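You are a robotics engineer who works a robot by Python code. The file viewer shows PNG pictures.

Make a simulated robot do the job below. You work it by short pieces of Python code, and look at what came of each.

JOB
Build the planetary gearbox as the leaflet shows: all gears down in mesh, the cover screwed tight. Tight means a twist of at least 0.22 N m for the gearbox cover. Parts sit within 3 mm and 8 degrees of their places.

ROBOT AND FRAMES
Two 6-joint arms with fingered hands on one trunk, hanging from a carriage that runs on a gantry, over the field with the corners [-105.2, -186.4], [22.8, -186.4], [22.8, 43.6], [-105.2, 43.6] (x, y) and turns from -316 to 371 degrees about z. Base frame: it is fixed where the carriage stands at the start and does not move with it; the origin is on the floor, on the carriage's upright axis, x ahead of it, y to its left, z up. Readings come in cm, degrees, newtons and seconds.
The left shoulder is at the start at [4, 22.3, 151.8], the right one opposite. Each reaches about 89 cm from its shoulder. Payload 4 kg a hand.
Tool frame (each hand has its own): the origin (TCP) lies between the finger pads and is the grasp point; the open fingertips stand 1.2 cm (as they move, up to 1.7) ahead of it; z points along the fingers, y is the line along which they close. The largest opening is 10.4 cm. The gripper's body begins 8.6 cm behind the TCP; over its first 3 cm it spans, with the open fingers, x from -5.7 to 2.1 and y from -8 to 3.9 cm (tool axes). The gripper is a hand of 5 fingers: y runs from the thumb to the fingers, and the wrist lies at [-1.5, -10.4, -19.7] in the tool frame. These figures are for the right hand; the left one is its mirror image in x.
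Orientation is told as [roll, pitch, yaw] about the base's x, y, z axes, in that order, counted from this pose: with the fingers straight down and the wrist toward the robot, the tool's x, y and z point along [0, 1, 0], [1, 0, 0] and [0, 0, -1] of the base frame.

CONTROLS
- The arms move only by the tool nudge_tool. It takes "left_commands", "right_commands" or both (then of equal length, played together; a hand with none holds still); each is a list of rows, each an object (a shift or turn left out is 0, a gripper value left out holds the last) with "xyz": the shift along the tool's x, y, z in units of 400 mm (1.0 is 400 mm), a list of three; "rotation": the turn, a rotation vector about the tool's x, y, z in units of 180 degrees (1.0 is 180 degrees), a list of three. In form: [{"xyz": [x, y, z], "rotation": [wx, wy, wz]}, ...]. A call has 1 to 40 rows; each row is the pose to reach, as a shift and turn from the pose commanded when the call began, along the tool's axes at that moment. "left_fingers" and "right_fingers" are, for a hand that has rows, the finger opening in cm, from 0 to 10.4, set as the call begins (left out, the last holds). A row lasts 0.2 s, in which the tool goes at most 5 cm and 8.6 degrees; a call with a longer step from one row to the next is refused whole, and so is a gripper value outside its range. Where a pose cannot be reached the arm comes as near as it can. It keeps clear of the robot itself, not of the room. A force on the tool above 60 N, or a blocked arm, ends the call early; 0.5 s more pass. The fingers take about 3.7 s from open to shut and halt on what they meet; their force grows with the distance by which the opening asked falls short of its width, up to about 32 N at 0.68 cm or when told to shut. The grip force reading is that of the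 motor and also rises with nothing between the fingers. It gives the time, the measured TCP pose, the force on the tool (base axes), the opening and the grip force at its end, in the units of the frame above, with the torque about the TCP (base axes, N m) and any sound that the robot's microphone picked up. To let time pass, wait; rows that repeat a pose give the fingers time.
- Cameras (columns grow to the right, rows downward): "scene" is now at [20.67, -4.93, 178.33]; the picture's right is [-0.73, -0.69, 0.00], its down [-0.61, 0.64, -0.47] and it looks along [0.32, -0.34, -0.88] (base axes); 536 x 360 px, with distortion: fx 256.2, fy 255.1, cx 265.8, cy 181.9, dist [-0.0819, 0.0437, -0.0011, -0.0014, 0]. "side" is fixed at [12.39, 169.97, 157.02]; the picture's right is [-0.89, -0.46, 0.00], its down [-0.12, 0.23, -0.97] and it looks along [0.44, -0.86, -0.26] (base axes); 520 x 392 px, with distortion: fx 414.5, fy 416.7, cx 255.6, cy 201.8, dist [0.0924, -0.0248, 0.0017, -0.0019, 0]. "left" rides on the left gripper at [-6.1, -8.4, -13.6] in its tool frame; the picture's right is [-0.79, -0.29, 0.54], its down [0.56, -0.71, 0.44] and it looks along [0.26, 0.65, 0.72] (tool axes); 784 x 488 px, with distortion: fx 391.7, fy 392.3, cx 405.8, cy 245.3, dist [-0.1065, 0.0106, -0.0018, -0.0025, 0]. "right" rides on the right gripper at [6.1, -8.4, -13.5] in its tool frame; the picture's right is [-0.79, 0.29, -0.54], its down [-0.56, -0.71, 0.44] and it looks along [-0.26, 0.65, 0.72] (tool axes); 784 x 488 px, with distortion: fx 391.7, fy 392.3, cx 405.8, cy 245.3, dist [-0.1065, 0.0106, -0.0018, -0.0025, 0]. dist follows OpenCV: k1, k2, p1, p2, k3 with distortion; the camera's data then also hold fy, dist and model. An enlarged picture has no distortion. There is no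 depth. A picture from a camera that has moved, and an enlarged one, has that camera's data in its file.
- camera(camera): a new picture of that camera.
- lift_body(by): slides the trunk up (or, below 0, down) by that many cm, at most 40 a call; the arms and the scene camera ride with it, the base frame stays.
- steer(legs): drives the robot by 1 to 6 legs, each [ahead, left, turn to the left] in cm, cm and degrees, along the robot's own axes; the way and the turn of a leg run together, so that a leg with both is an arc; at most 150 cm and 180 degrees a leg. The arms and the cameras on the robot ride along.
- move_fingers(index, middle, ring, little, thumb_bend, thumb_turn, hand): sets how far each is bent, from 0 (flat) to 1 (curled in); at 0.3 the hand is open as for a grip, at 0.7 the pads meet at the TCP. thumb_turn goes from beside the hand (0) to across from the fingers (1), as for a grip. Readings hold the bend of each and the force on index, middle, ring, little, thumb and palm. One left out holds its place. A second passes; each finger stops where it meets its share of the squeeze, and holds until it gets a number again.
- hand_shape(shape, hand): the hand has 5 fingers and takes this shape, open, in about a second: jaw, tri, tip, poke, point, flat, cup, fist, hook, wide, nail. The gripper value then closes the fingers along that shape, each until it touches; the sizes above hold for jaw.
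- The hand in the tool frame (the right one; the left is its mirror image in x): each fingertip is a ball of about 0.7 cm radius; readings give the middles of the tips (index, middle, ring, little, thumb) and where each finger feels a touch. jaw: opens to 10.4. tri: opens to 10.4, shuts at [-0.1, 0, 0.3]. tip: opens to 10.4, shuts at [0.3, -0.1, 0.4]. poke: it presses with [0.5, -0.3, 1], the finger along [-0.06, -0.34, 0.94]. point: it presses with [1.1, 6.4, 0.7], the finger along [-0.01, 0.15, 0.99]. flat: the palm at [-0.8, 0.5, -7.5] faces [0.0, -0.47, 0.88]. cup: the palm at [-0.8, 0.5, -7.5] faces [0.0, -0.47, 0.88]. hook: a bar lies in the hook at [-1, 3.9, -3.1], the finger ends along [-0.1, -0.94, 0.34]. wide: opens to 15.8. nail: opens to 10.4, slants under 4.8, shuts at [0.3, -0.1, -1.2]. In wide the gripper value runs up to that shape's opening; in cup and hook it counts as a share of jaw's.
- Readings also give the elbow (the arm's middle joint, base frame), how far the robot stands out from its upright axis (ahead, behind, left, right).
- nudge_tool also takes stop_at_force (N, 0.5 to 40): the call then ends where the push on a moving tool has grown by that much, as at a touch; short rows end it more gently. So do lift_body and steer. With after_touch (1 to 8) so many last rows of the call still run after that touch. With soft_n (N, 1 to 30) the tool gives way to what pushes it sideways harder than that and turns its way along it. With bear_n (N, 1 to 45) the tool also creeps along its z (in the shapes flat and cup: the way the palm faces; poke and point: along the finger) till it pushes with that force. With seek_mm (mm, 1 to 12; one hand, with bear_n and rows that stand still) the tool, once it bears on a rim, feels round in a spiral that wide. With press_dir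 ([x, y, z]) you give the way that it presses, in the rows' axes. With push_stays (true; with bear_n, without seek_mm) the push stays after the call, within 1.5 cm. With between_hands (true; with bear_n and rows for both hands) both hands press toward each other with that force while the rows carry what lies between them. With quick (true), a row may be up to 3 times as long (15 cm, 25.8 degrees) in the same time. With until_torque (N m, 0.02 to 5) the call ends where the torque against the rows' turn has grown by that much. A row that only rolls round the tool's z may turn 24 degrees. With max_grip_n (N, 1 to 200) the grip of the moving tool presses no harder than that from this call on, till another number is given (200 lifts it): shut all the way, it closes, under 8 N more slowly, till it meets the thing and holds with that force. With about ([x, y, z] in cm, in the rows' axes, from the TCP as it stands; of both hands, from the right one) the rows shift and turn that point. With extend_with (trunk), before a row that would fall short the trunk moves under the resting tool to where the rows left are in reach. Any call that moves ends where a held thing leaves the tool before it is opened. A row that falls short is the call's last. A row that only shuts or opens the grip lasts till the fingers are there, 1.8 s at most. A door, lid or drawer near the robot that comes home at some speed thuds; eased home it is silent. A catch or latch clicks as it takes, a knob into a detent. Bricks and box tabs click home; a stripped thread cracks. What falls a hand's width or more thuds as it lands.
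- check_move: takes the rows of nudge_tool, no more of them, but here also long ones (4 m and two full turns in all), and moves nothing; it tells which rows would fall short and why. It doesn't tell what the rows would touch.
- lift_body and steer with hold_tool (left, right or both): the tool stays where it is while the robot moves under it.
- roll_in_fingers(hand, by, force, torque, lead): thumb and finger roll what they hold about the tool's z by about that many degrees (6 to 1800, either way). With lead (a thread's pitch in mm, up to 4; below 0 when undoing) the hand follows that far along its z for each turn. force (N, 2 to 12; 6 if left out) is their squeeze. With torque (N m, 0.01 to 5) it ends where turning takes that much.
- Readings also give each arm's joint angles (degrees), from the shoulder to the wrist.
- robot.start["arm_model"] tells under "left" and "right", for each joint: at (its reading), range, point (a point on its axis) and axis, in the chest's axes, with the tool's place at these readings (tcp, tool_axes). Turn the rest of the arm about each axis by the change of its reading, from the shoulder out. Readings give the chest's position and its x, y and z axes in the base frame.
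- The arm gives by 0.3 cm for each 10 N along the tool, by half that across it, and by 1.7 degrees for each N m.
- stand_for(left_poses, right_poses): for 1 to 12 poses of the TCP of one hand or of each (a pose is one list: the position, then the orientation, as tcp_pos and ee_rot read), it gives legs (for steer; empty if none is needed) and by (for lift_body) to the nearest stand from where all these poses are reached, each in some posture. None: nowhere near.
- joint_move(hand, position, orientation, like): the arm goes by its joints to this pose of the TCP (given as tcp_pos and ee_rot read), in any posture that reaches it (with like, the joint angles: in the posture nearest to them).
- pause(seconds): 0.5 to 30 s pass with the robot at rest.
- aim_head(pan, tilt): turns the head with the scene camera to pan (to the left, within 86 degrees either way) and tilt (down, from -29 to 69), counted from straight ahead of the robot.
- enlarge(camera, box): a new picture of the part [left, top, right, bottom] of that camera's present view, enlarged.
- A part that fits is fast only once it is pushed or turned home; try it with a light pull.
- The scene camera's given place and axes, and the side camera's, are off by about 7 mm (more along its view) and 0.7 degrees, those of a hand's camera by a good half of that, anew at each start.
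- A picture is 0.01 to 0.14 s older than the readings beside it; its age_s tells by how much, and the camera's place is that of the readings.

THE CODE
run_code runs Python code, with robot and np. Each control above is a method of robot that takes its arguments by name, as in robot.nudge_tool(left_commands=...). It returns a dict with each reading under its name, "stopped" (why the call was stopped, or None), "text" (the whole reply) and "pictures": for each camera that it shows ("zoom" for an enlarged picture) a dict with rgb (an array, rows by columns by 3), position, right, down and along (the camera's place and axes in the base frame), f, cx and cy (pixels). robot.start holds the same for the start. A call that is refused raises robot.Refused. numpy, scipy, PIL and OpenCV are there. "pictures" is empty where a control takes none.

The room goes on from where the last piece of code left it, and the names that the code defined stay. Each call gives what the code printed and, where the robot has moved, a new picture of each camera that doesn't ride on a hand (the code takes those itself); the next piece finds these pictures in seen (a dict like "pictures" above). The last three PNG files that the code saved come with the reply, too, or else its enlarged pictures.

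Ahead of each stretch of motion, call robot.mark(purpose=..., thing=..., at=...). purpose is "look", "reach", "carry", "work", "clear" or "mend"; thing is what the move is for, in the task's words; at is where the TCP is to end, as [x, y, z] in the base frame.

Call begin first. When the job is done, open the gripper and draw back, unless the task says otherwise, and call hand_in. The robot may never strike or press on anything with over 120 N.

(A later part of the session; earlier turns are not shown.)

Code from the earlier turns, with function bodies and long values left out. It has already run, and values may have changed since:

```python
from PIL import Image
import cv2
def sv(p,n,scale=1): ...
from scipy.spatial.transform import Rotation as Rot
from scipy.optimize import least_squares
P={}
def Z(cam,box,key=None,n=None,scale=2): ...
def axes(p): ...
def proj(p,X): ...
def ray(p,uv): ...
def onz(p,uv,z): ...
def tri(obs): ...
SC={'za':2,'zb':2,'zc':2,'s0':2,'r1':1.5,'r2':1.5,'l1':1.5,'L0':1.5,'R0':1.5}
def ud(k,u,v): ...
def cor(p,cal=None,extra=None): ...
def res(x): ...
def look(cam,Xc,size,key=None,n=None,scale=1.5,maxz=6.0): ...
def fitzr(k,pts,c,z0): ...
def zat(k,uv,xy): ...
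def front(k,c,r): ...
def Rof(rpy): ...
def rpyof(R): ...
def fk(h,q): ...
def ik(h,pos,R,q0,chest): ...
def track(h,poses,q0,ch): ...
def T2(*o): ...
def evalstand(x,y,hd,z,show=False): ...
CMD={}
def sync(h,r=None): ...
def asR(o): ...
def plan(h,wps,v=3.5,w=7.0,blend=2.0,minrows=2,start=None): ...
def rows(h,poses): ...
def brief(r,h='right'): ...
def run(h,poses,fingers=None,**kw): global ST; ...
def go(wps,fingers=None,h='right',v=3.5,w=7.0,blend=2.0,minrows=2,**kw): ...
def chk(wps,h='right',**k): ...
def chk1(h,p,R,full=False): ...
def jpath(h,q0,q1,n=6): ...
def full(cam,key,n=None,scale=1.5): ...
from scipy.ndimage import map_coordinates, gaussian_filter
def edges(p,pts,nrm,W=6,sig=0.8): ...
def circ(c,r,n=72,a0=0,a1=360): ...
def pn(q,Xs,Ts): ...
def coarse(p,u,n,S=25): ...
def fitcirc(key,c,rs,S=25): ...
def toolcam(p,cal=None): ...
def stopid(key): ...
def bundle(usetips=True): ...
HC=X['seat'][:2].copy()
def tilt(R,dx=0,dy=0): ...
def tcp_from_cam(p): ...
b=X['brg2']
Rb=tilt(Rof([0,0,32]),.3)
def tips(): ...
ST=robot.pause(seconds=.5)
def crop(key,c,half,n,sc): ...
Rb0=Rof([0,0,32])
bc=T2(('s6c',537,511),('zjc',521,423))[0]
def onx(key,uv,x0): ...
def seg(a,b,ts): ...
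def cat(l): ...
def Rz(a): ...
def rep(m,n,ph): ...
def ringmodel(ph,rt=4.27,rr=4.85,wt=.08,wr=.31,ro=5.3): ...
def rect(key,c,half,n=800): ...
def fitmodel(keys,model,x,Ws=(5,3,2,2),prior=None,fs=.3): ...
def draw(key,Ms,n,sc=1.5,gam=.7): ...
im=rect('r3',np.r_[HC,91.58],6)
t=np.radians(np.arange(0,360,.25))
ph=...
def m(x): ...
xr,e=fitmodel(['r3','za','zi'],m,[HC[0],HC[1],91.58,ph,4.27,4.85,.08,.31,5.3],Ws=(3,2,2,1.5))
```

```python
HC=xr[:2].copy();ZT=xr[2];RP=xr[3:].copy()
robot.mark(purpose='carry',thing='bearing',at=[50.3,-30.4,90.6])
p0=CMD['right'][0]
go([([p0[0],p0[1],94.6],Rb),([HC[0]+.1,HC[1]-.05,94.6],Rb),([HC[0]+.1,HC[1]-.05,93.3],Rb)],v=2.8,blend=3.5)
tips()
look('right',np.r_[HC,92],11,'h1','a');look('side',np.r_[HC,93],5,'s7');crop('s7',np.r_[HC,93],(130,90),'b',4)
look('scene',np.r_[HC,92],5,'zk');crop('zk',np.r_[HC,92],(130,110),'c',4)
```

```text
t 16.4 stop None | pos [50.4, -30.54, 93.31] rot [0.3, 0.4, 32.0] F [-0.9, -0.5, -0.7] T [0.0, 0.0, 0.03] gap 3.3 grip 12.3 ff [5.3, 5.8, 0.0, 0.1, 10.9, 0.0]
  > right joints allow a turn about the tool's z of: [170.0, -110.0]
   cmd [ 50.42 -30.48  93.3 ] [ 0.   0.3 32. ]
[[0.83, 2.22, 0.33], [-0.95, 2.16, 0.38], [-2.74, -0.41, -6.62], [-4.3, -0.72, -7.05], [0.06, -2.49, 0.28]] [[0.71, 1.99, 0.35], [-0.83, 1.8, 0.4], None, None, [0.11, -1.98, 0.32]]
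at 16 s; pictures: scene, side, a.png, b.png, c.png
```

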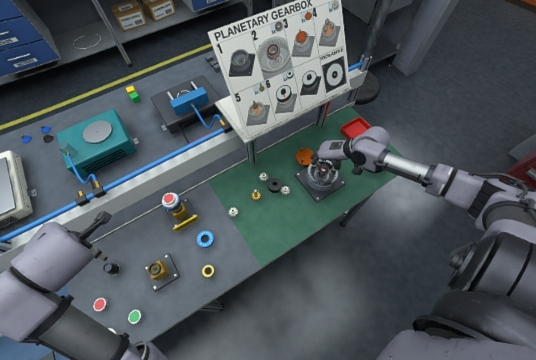

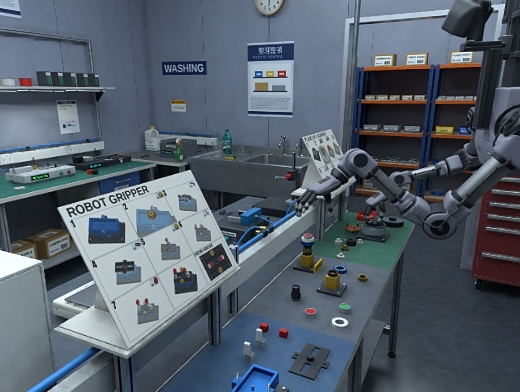

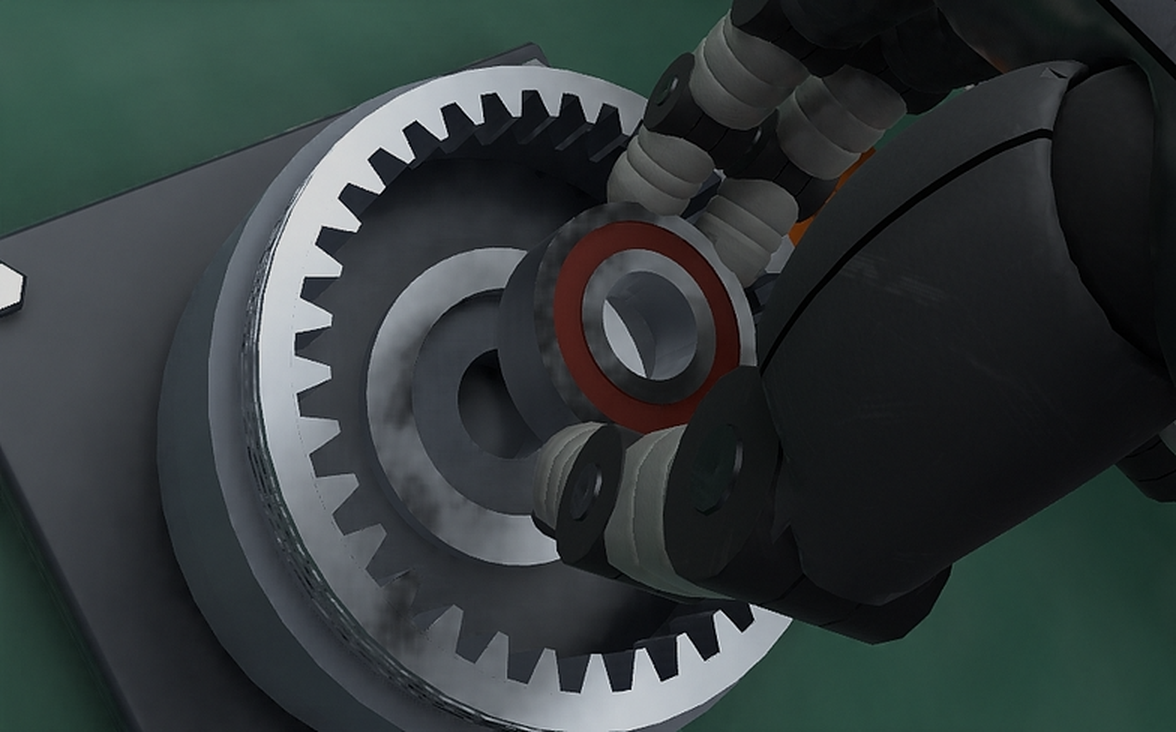

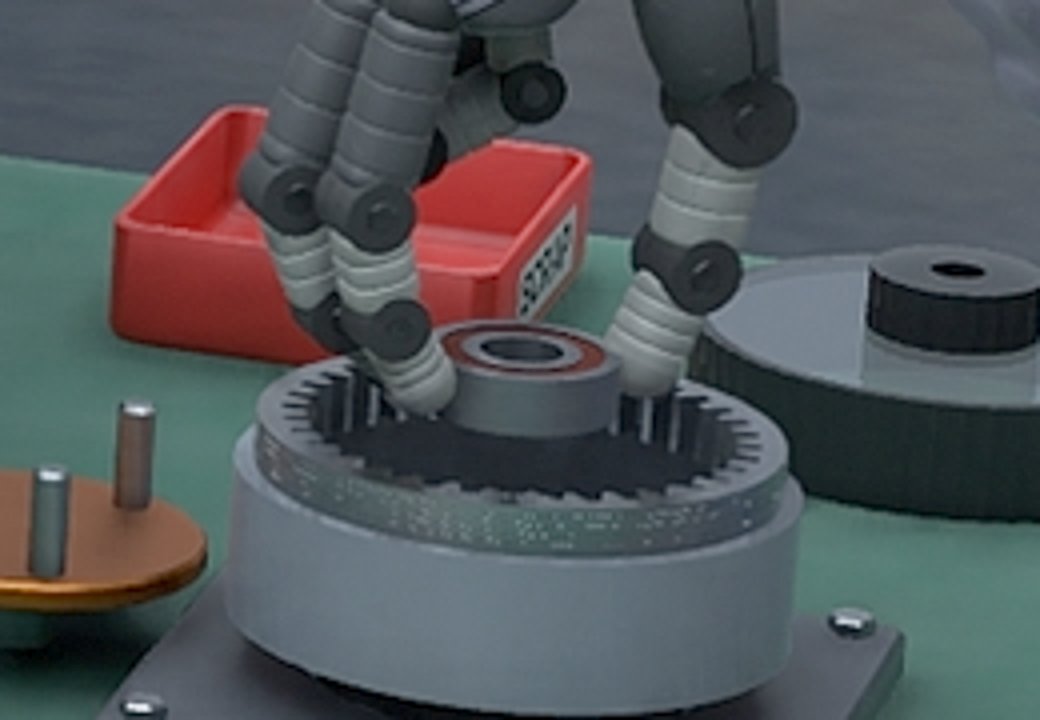

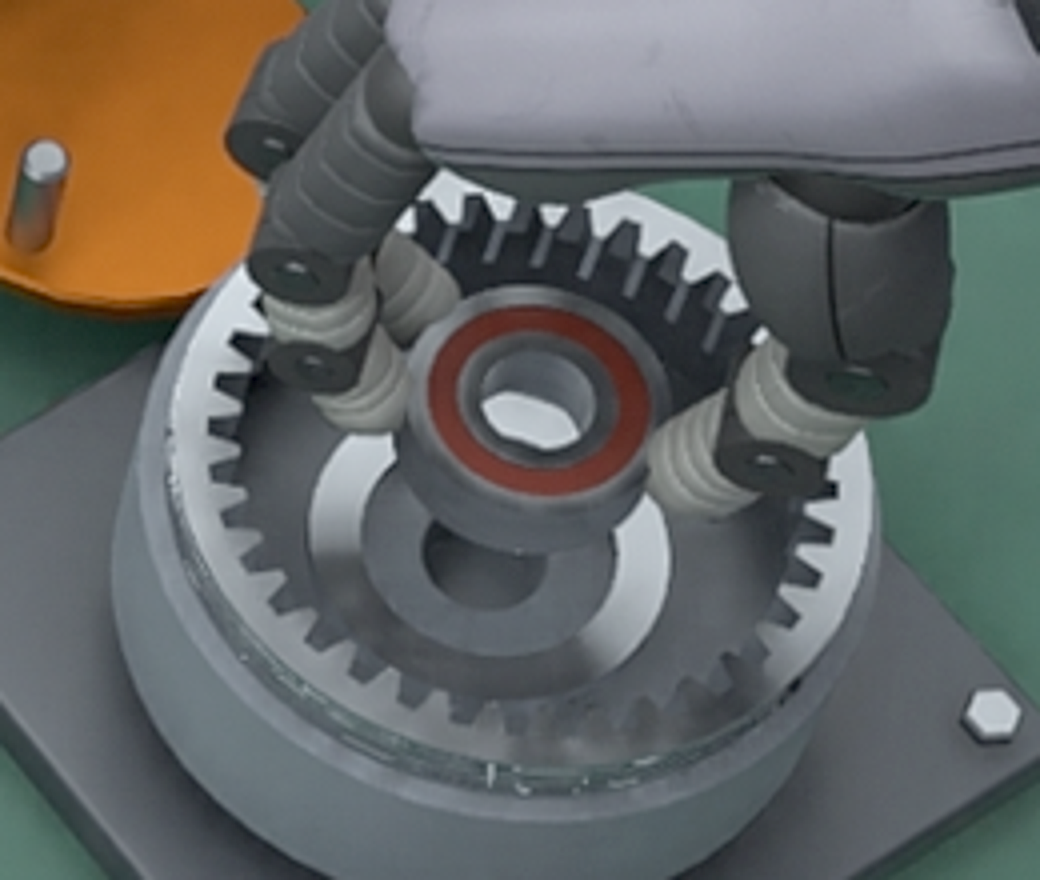

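```python
RM=ringmodel(*RP)
def reg(key,S=12,extra=None):
    """shift this picture's camera so that the ring lies at its known place"""
    p=P[key];q=cor(p);c=np.r_[HC,ZT];M=RM if extra is None else cat([RM,extra])
    u,n=pn(q,M[0]+c,M[1]);d=coarse(p,u,n,S if p['cam'] in('right','left') else 2);c0=onz(q,proj(q,c)[0]+d,ZT)
    v=c-q['position'];v/=np.linalg.norm(v);c0=c0-v*((c0-c)@v);wgt=.5 if p['cam'] in('right','left') else 100
    x,e=fitmodel([key],lambda x:(M[0]+x,M[1]),c0,Ws=(4,2.5,1.5) if p['cam']=='right' else (1.5,1.5),prior=lambda x:np.repeat([(x-c)@v*wgt],1 if wgt<1 else 50))
    p['position']=p['position']-(x-c);return (x-c).round(3),e
def pose(M,x):
    R=Rot.from_rotvec(np.radians([x[3],x[4],0])).as_matrix()@Rz(x[5] if len(x)>5 else 0);return M[0]@R.T+x[:3],M[1]@R.T
def fitpart(keys,M,x0,S=25,Ws=(6,4,2.5,1.5,1.5),prior=None):
    x0=np.array(x0,float);p=P[keys[0]];q=cor(p)
    if S:
        u,n=pn(q,*pose(M,x0));d=coarse(p,u,n,S);x0[:3]=onz(q,proj(q,x0[:3])[0]+d,x0[2])
    return fitmodel(keys,lambda x:pose(M,x),x0,Ws=Ws,prior=prior)
BM=cat([circ([0,0,0],r) for r in (.845,1.203,1.674,2.0)])
def views(c,size=11):
    look('right',c,size,'h');look('side',c,5,'s');look('scene',c,5,'z')
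    for k in 'hsz': print(k,reg(k))
for k in('h1','s7','zk'): print(reg(k))
print(fitpart(['h1'],BM,[HC[0],HC[1],93.25,0,0]));xb,e=fitpart(['h1','s7','zk'],BM,[HC[0],HC[1],93.25,0,0],Ws=(3,2,1.5,1.5));print(xb.round(3),e)
print(ST['right_bend'])
ST=robot.move_fingers(middle=0.1,hand='right');brief(ST);tips();print(ST['right_bend'])
views(np.r_[HC,92])
xb,e=fitpart(['h'],BM,xb);print(xb.round(3),e)
xb,e=fitpart(['h','s','z'],BM,xb,S=0,Ws=(2,1.5,1.5));print(xb.round(3),e)
draw('h',[RM[0]+np.r_[HC,ZT],pose(BM,xb)[0]],'a');crop('s',np.r_[HC,93],(130,90),'b',4);crop('z',np.r_[HC,92],(130,110),'c',4)
```

```text
(array([ 0.114, -0.152,  0.056]), (215, 240, 0.21))
(array([-0.082, -0.057,  0.128]), (135, 156, 0.09))
(array([-0.052, -0.028, -0.003]), (306, 328, 0.15))
(array([ 50.3886216 , -30.39542375,  93.32665902,  -0.27082168,   0.16096612]), (223, 228, 0.09))
[ 50.396 -30.396  93.317  -0.289   0.087] (563, 604, 0.14)
[0.58, 0.58, 1.0, 1.0, 0.57, 1.0]
t 17.6 stop None | pos [50.4, -30.5, 93.32] rot [0.2, 0.4, 32.0] F [-0.2, -0.1, -0.7] T [-0.01, 0.0, -0.01] gap 3.39 grip 7.4 ff [8.0, 0.0, 0.0, 0.0, 7.6, 0.0]
[[0.82, 2.62, 0.46], [-1.07, 4.74, 0.61], [-2.74, -0.41, -6.62], [-4.3, -0.72, -7.05], [0.01, -2.23, 0.22]] [[0.71, 2.15, 0.43], None, None, None, [0.0, -1.66, 0.16]]
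[0.55, 0.38, 1.0, 1.0, 0.57, 1.0]
h (array([ 0.105, -0.142,  0.051]), (229, 255, 0.21))
s (array([-0.022,  0.005, -0.029]), (266, 287, 0.13))
z (array([-0.056, -0.025, -0.006]), (300, 324, 0.16))
[ 50.726 -30.243  93.337  -0.145   2.749] (230, 234, 0.07)
[ 50.737 -30.243  93.323  -0.13    2.665] (653, 720, 0.16)
at 18 s; pictures: scene, side, a.png, b.png, c.png
```

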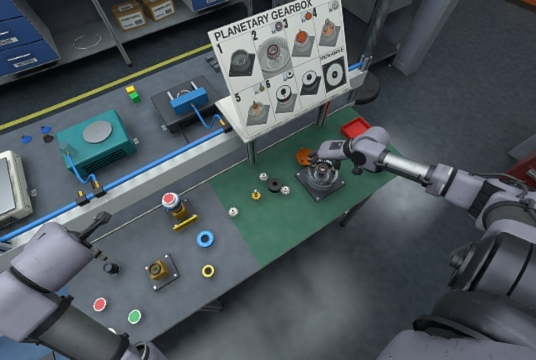

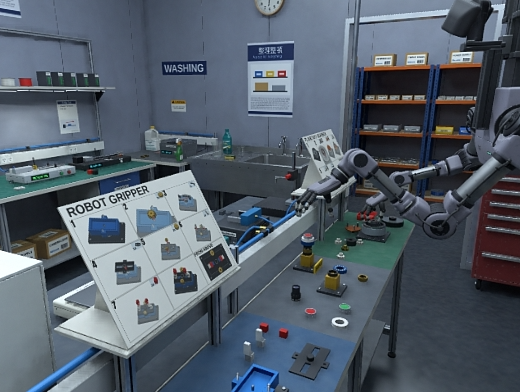

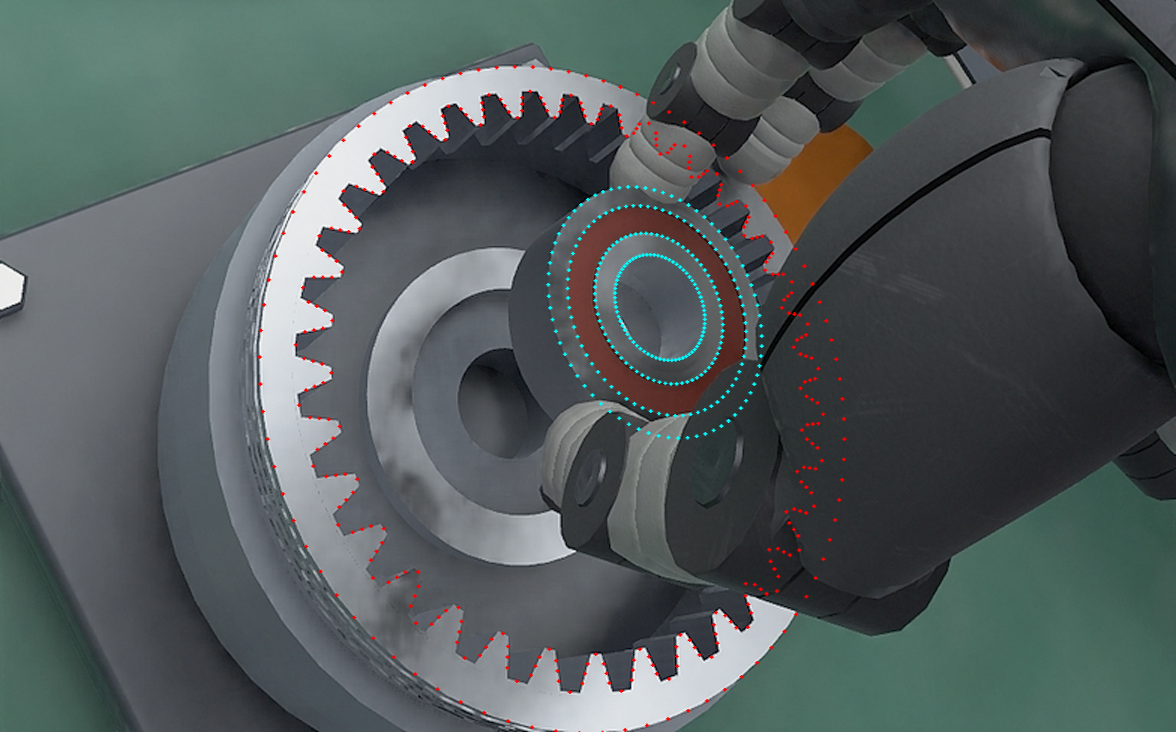

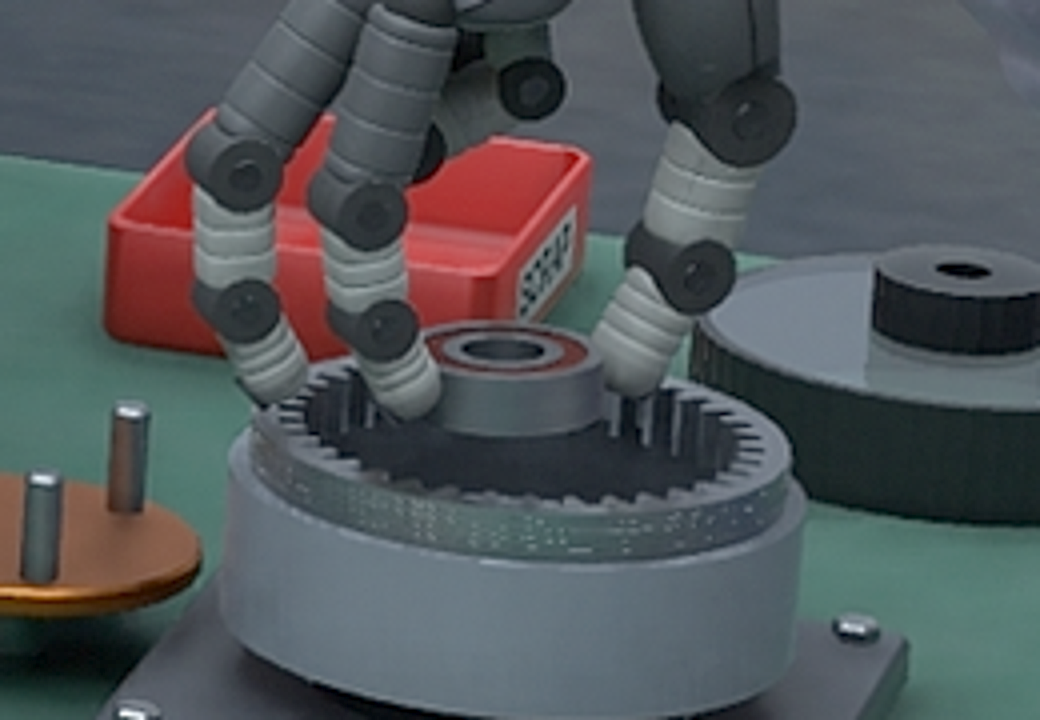

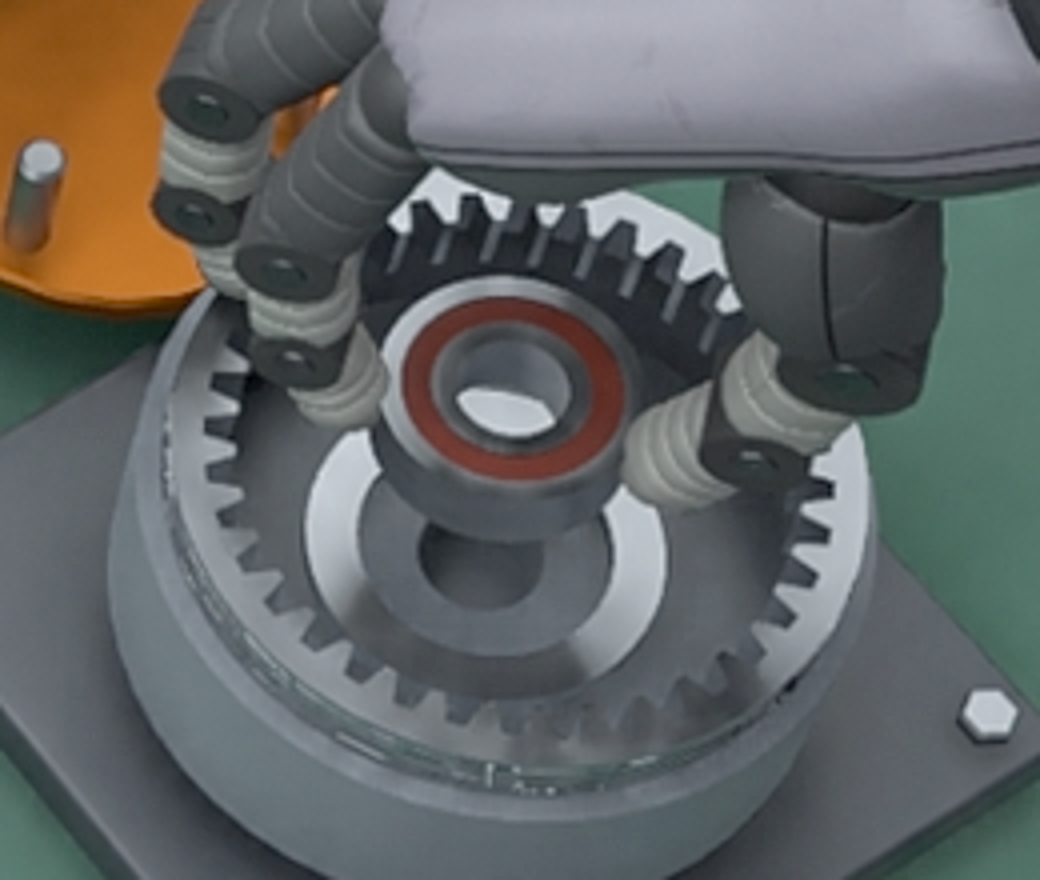

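```python
views(np.r_[HC,92])
xb,e=fitpart(['h','s','z'],BM,xb,S=10,Ws=(3,2,1.5,1.5));print(xb.round(3),e)
crop('s',np.r_[HC,93],(170,110),'b',3)
```

```text
h (array([ 0.105, -0.142,  0.05 ]), (227, 258, 0.22))
s (array([-0.021,  0.005, -0.029]), (264, 284, 0.13))
z (array([-0.056, -0.025, -0.006]), (300, 323, 0.16))
[ 50.737 -30.243  93.322  -0.137   2.664] (654, 714, 0.15)
at 18 s; pictures: b.png
```

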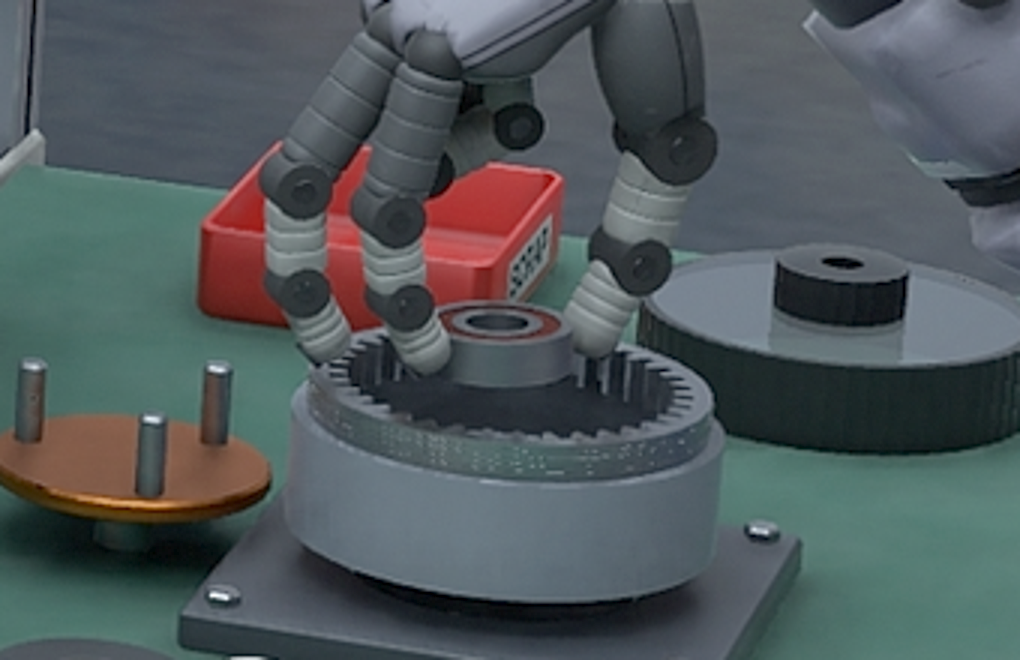

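```python
def aim(x,target,yaw=0,pt=(0,0,0),level=1.):
    """TCP pose that brings the held part (pose x) level, turned by yaw, with its point pt at target"""
    Rt=Rot.from_rotvec(np.radians([x[3],x[4],0])).as_matrix()
    c=x[:3]+Rt@np.array(pt,float)
    dR=Rz(yaw)@Rot.from_rotvec(-level*np.radians([x[3],x[4],0])).as_matrix();p,R=CMD['right']
    return np.array(target)+dR@(p-c),dR@R
pa,Ra=aim(xb,np.r_[HC,93.3])
go([(pa,Ra)],minrows=6);tips();print(ST['right_bend'])
views(np.r_[HC,92])
xb,e=fitpart(['h','s','z'],BM,[HC[0],HC[1],93.3,0,0],S=20,Ws=(3,2,1.5,1.5));print(xb.round(3),e)
crop('s',np.r_[HC,93],(170,110),'b',3);crop('z',np.r_[HC,92],(130,110),'c',4)
```

```text
t 18.9 stop None | pos [49.86, -30.75, 93.28] rot [-1.2, -1.9, 32.0] F [-0.9, 0.6, -1.4] T [0.04, 0.01, 0.03] gap 3.39 grip 7.5 ff [7.9, 0.0, 0.0, 0.0, 7.6, 0.1]
  > right joints allow a turn about the tool's z of: [170.0, -110.0]
   cmd [ 50.   -30.66  93.26] [-1.3 -2.  32. ]
[[0.82, 2.62, 0.46], [-1.0, 5.02, 0.62], [-2.74, -0.41, -6.62], [-4.3, -0.72, -7.05], [0.1, -2.16, 0.25]] [[0.74, 2.14, 0.41], None, None, None, [0.08, -1.66, 0.22]]
[0.55, 0.37, 1.0, 1.0, 0.57, 1.0]
h (array([ 0.007, -0.01 ,  0.083]), (217, 248, 0.21))
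s (array([-0.021,  0.005, -0.027]), (278, 296, 0.13))
z (array([-0.04 , -0.01 , -0.009]), (276, 297, 0.14))
[ 50.275 -30.544  93.291  -0.216   1.135] (672, 710, 0.14)
at 19 s; pictures: scene, side, b.png, c.png
```

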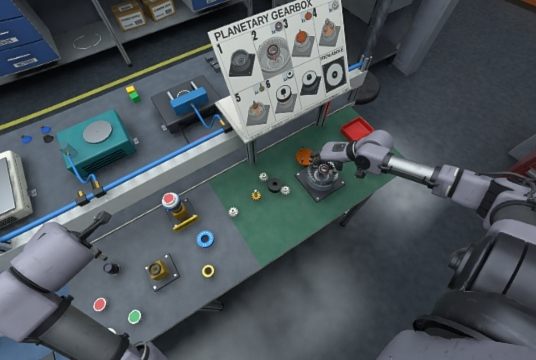

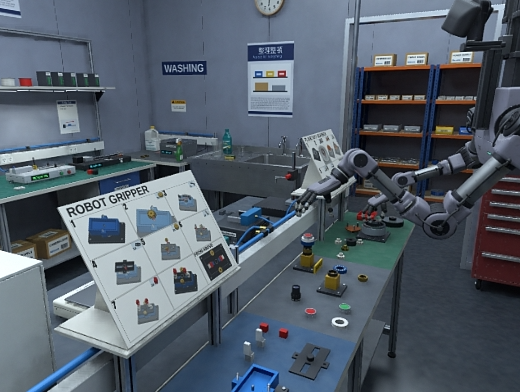

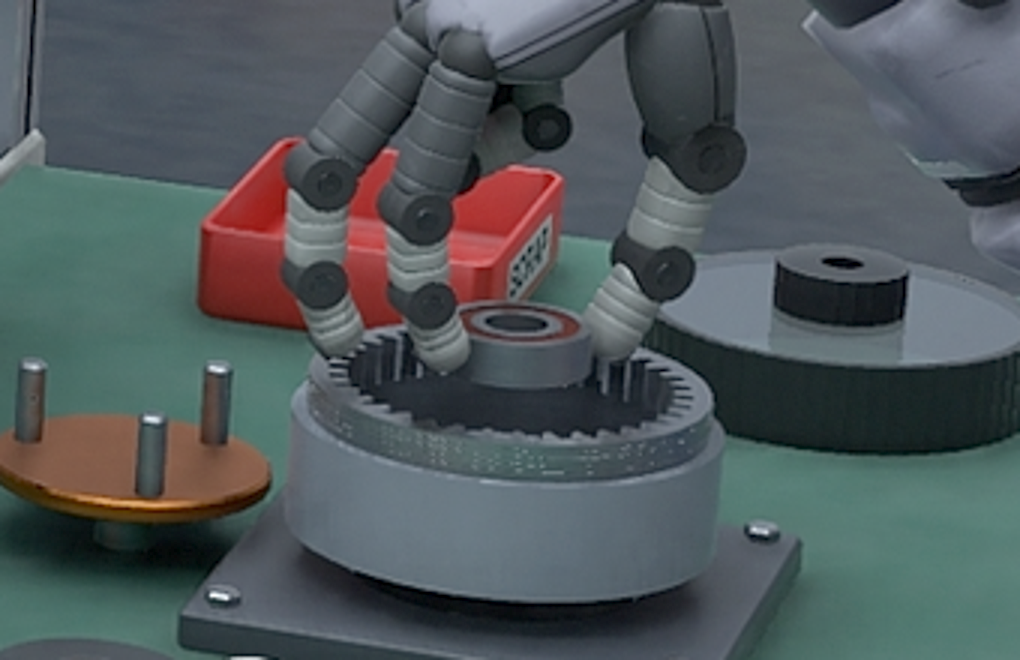

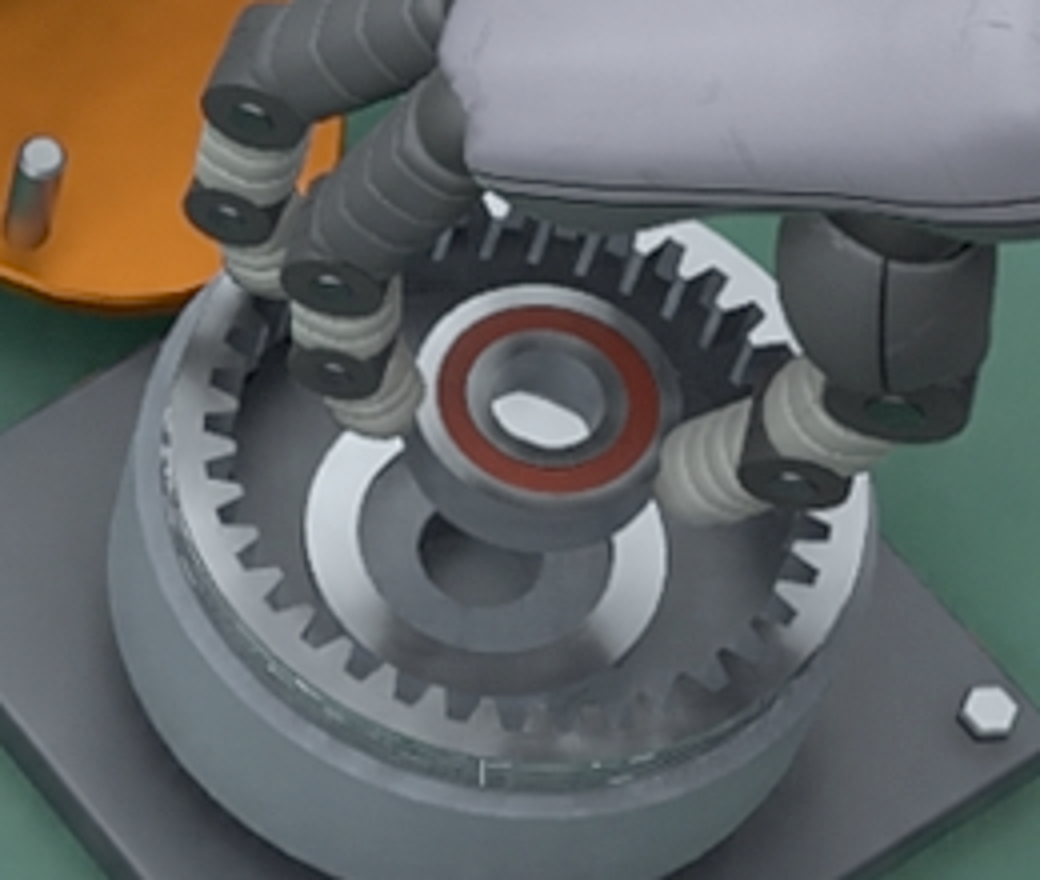

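```python
ST=robot.move_fingers(middle=0.1,hand='right');brief(ST);tips();print(ST['right_bend'])
views(np.r_[HC,92])
xb,e=fitpart(['h','s','z'],BM,xb,S=20,Ws=(3,2,1.5,1.5));print(xb.round(3),e)
crop('s',np.r_[HC,93],(170,110),'b',3);crop('z',np.r_[HC,92],(130,110),'c',4)
```

```text
t 19.9 stop None | pos [49.86, -30.75, 93.29] rot [-1.2, -1.9, 32.0] F [-0.5, -0.2, -0.7] T [0.0, -0.04, 0.01] gap 3.43 grip 7.5 ff [7.8, 0.0, 0.0, 0.0, 7.5, 0.1]
[[0.82, 2.62, 0.46], [-1.04, 7.03, 0.19], [-2.74, -0.41, -6.62], [-4.3, -0.72, -7.05], [-0.03, -2.16, 0.18]] [[0.67, 2.18, 0.33], None, None, None, [0.07, -1.69, 0.18]]
[0.55, 0.23, 1.0, 1.0, 0.57, 1.0]
h (array([ 0.001, -0.027,  0.083]), (215, 253, 0.19))
s (array([-0.02 ,  0.005, -0.026]), (282, 301, 0.12))
z (array([-0.054, -0.027, -0.005]), (283, 307, 0.15))
[ 50.28  -30.546  93.301  -0.223   1.211] (673, 713, 0.13)
at 20 s; pictures: scene, side, b.png, c.png
```

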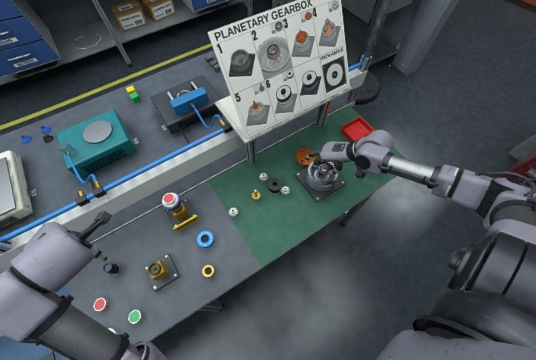

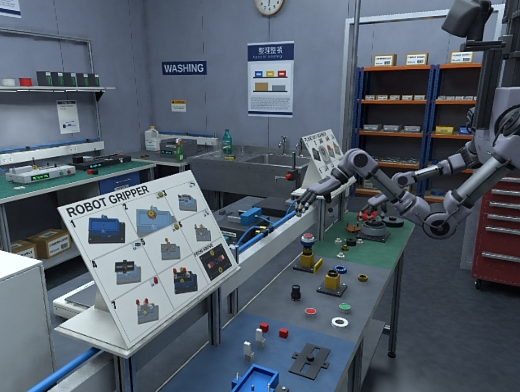

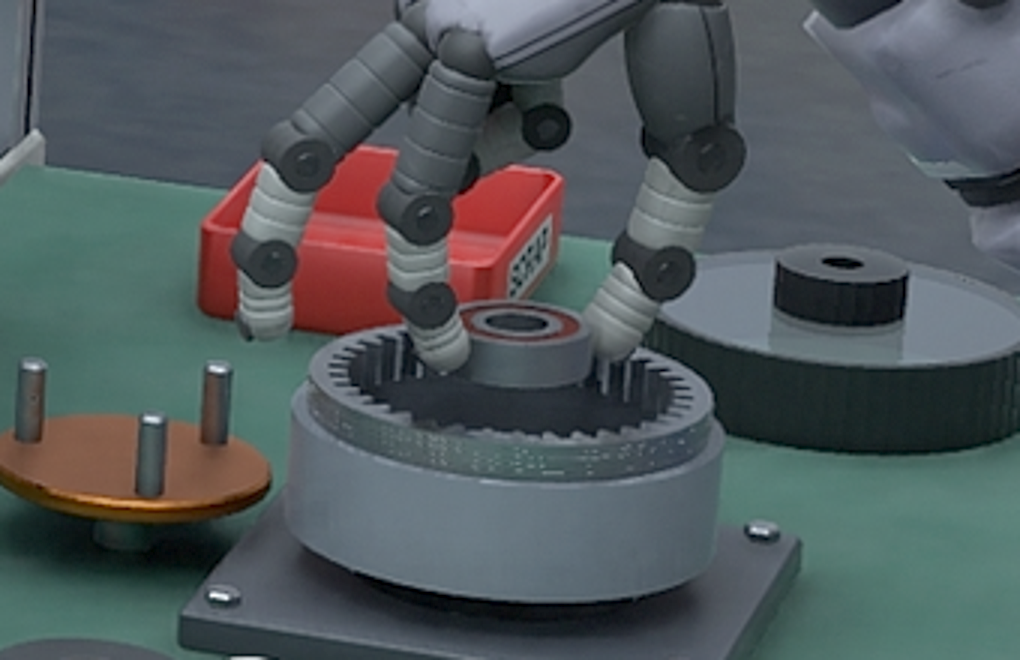

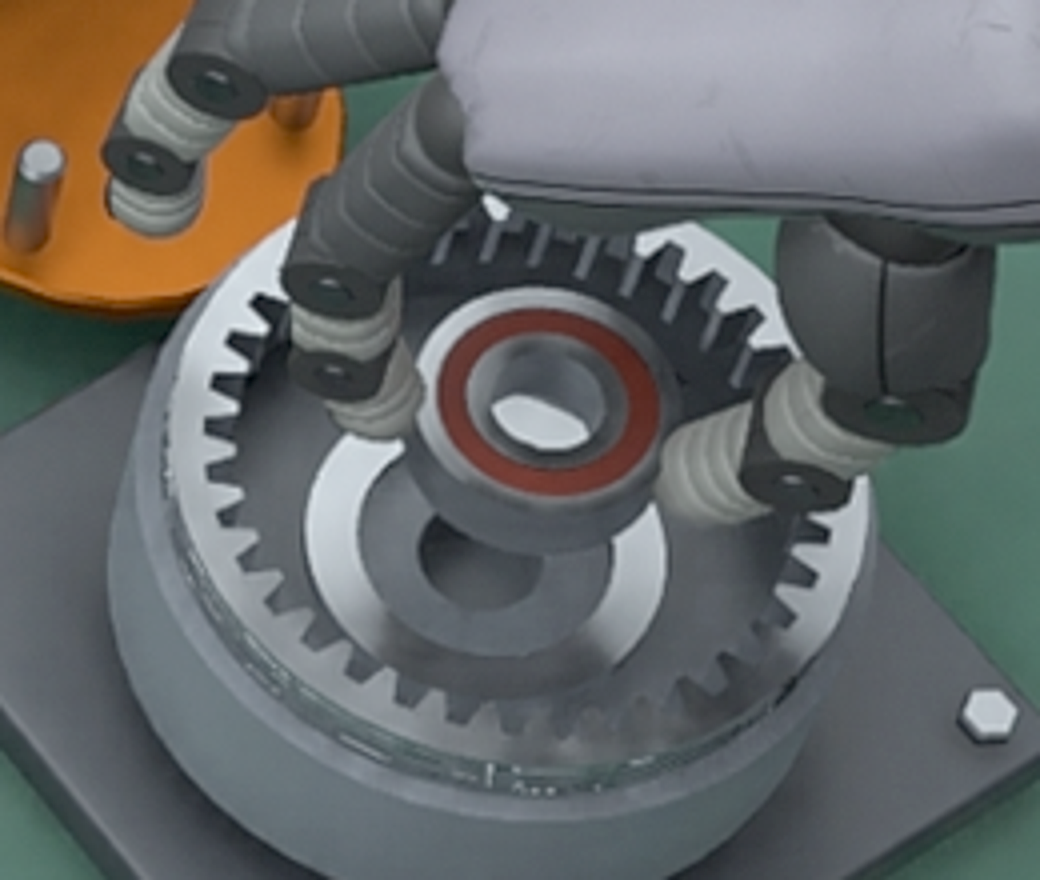

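```python
bc=xb[:3]
for n,o in {'iDIP':[('sc',430,304),('zc',337,378)],'iPIP':[('sc',425,220),('zc',339,290)],'tDIP':[('sc',667,272),('zc',796,485)],'tPIP':[('sc',712,157),('zc',893,412)],'mDIP':[('sc',271,263),('zc',149,163)]}.items():
    x,e=T2(*o);print(n,((x-bc)@Rb0).round(2),e)
print('thumb ball',onx('sc',(608,335),0),'idx ball',onx('sc',(446,349),.8))
# seat heights from the close picture
SM=lambda x:cat([circ([HC[0],HC[1],x[0]],x[2]),circ([HC[0],HC[1],x[0]],x[3]),circ([HC[0],HC[1],x[1]],x[4])])
print(fitmodel(['h','z'],SM,[88.94,88.54,2.02,2.8,.99]))
```

```text
iDIP [ 1.61  2.99 -1.09] [0.06, 0.06]
iPIP [ 1.71  3.34 -3.5 ] [0.06, 0.06]
tDIP [ 0.87 -3.78 -1.59] [0.02, 0.02]
tPIP [ 1.36 -4.55 -4.97] [0.02, 0.02]
mDIP [-0.35  6.79 -1.74] [0.05, 0.05]
thumb ball [ 0.   -2.6   0.45] idx ball [0.8  2.21 0.45]
(array([88.97183166, 88.55992203,  2.02279239,  2.80856903,  1.00098017]), (251, 297, 0.22))
at 20 s; pictures: none, as the robot has not moved
```

```python
ty=Rb0[:,1]
pa,Ra=aim(xb,np.r_[HC,90.9]+.08*ty,level=0)
go([(pa,Ra)],v=.5,stop_at_force=3);tips();print(ST['right_bend'])
views(np.r_[HC,91])
xb,e=fitpart(['h','z'],BM,[HC[0],HC[1],90.9,0,1],S=20,Ws=(3,2,1.5,1.5));print(xb.round(3),e,((xb[:3]-np.r_[HC,90.9])@Rb0).round(2))
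sv(P['h'],'a',1.5);crop('s',np.r_[HC,93],(170,110),'b',3);crop('z',np.r_[HC,92],(130,110),'c',4)
```

```text
t 21.8 stop None | pos [49.94, -30.44, 90.88] rot [-1.2, -1.9, 32.0] F [-0.4, 0.1, -0.5] T [0.03, 0.01, 0.0] gap 3.43 grip 7.5 ff [8.0, 0.0, 0.0, 0.0, 7.6, 0.1]
  > right joints allow a turn about the tool's z of: [200.0, -130.0]
   cmd [ 50.11 -30.5   90.86] [-1.3 -2.  32. ]
[[0.82, 2.62, 0.46], [-1.01, 7.28, 0.06], [-2.74, -0.41, -6.62], [-4.3, -0.72, -7.05], [-0.03, -2.16, 0.18]] [[0.69, 2.2, 0.42], None, None, None, [0.05, -1.78, 0.21]]
[0.55, 0.22, 1.0, 1.0, 0.57, 1.0]
h (array([0.012, 0.009, 0.041]), (206, 228, 0.2))
s (array([-0.042, -0.   , -0.024]), (310, 335, 0.11))
z (array([-0.057, -0.03 , -0.004]), (235, 254, 0.1))
[ 50.464 -30.265  90.882  -0.22    1.044] (488, 506, 0.11) [0.06 0.21 0.02]
at 22 s; pictures: scene, side, a.png, b.png, c.png
```

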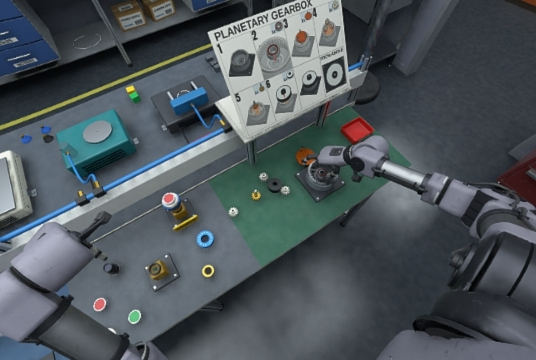

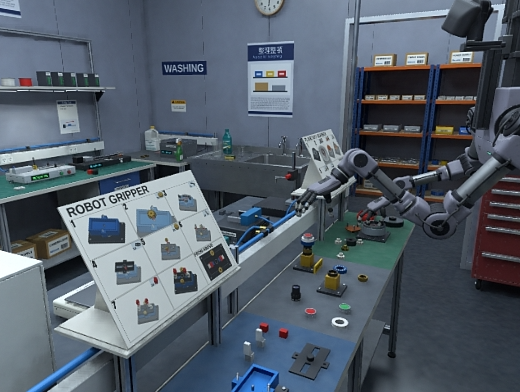

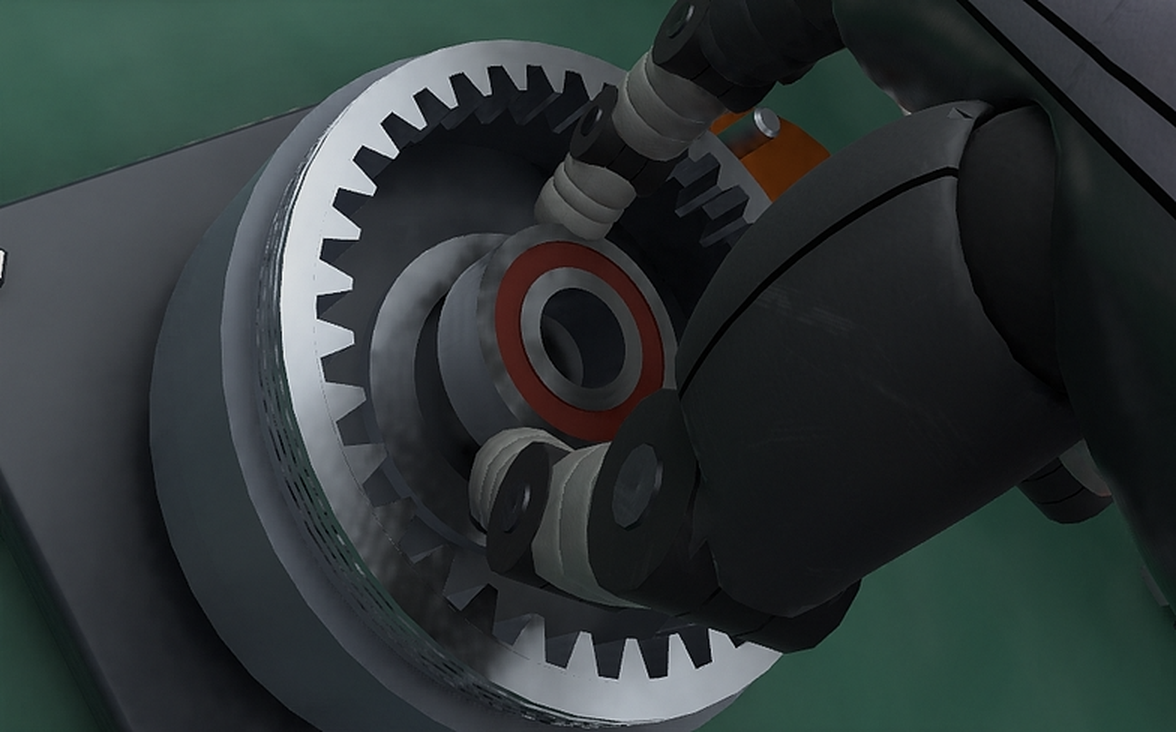

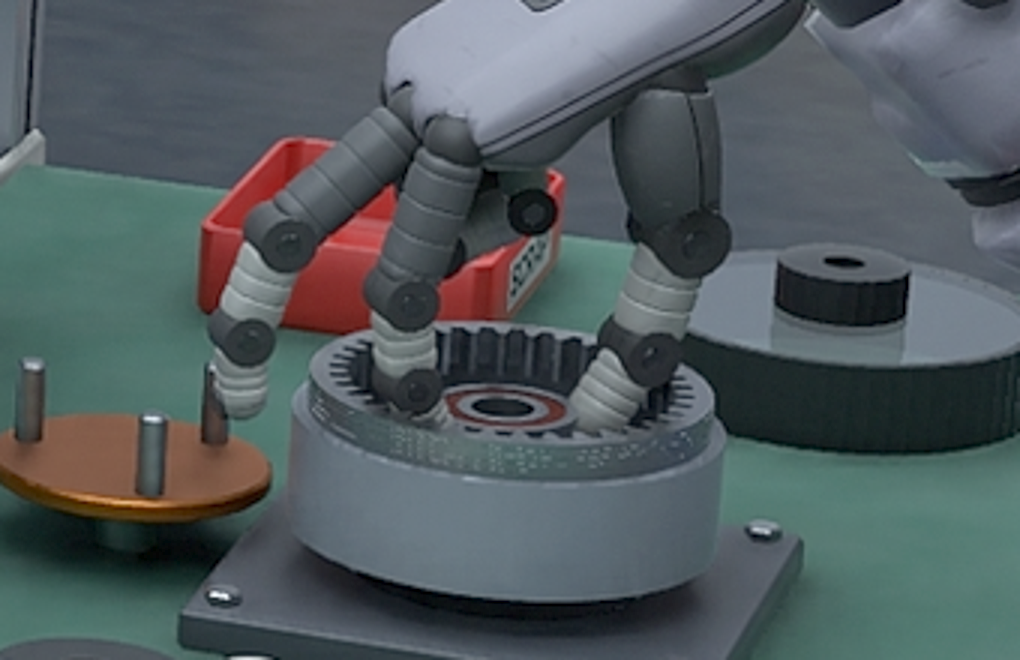

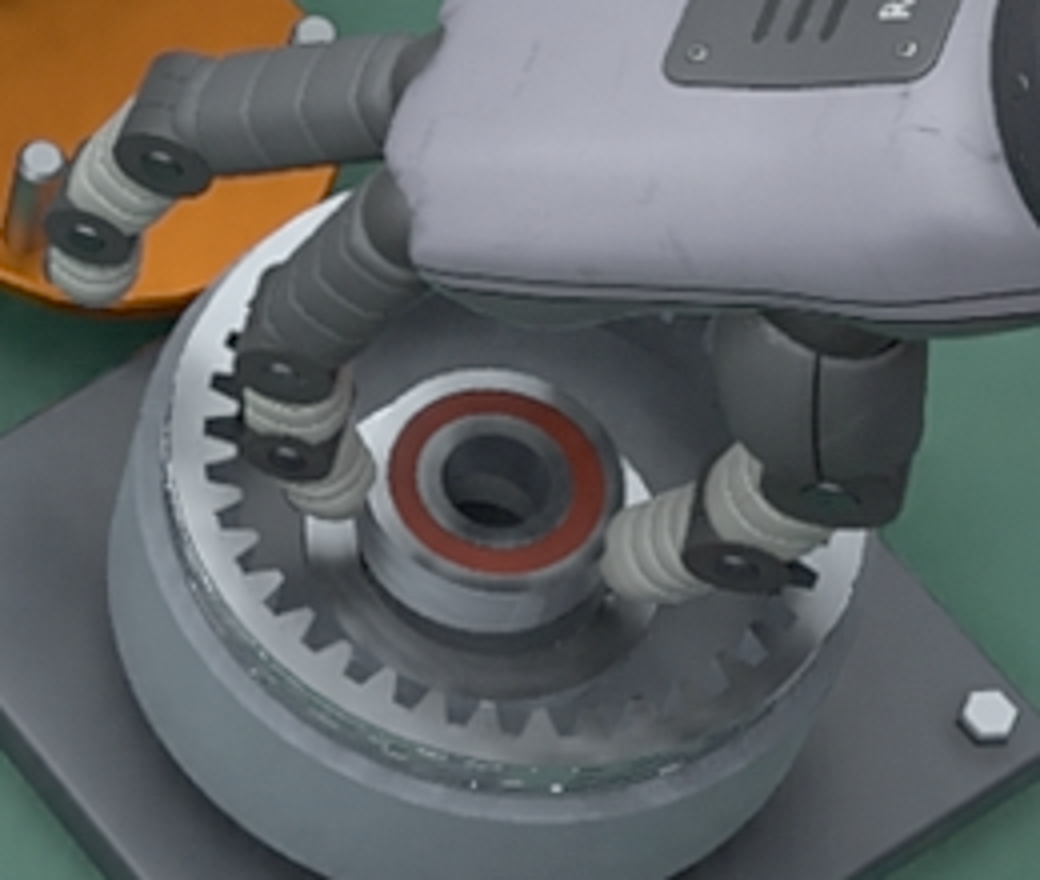

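```python
ST=robot.move_fingers(index=0.513,thumb_bend=0.56,hand='right');brief(ST);tips();print(ST['right_bend'])
views(np.r_[HC,91])
for z0 in (89.8,90.2,90.8):
    x,e=fitpart(['h','z'],BM,[HC[0],HC[1],z0,0,0],S=20);print(x.round(3),e,((x[:3]-np.r_[HC,89.76])@Rb0).round(2))
sv(P['h'],'a',1.5);crop('z',np.r_[HC,92],(130,110),'c',4)
```

```text
t 23.1 stop None | pos [50.04, -30.44, 91.13] rot [-1.1, -2.0, 32.1] F [0.4, -1.3, 0.1] T [0.0, -0.03, 0.06] gap 3.92 grip 0.2 ff [0.9, 0.1, 0.0, 0.0, 0.1, 0.0]
[[0.83, 3.0, 0.46], [-1.02, 8.92, -0.59], [-2.74, -0.41, -6.62], [-4.3, -0.72, -7.05], [-0.03, -2.16, 0.18]] [[0.94, 4.47, -0.57], None, None, None, None]
[0.51, 0.12, 1.0, 1.0, 0.57, 1.0]
h (array([0.023, 0.012, 0.045]), (223, 238, 0.2))
s (array([-0.041, -0.   , -0.023]), (295, 328, 0.13))
z (array([-0.045, -0.026, -0.002]), (218, 248, 0.12))
[ 50.336 -30.435  89.752   0.238  -0.029] (480, 495, 0.1) [-0.02  0.01  0.01]
[ 49.901 -30.444  90.307   1.48    2.547] (174, 222, 0.26) [ 0.21 -0.36 -0.55]
[ 49.849 -30.439  90.381   0.735   3.087] (168, 221, 0.28) [ 0.24 -0.4  -0.62]
at 23 s; pictures: scene, side, a.png, c.png
```

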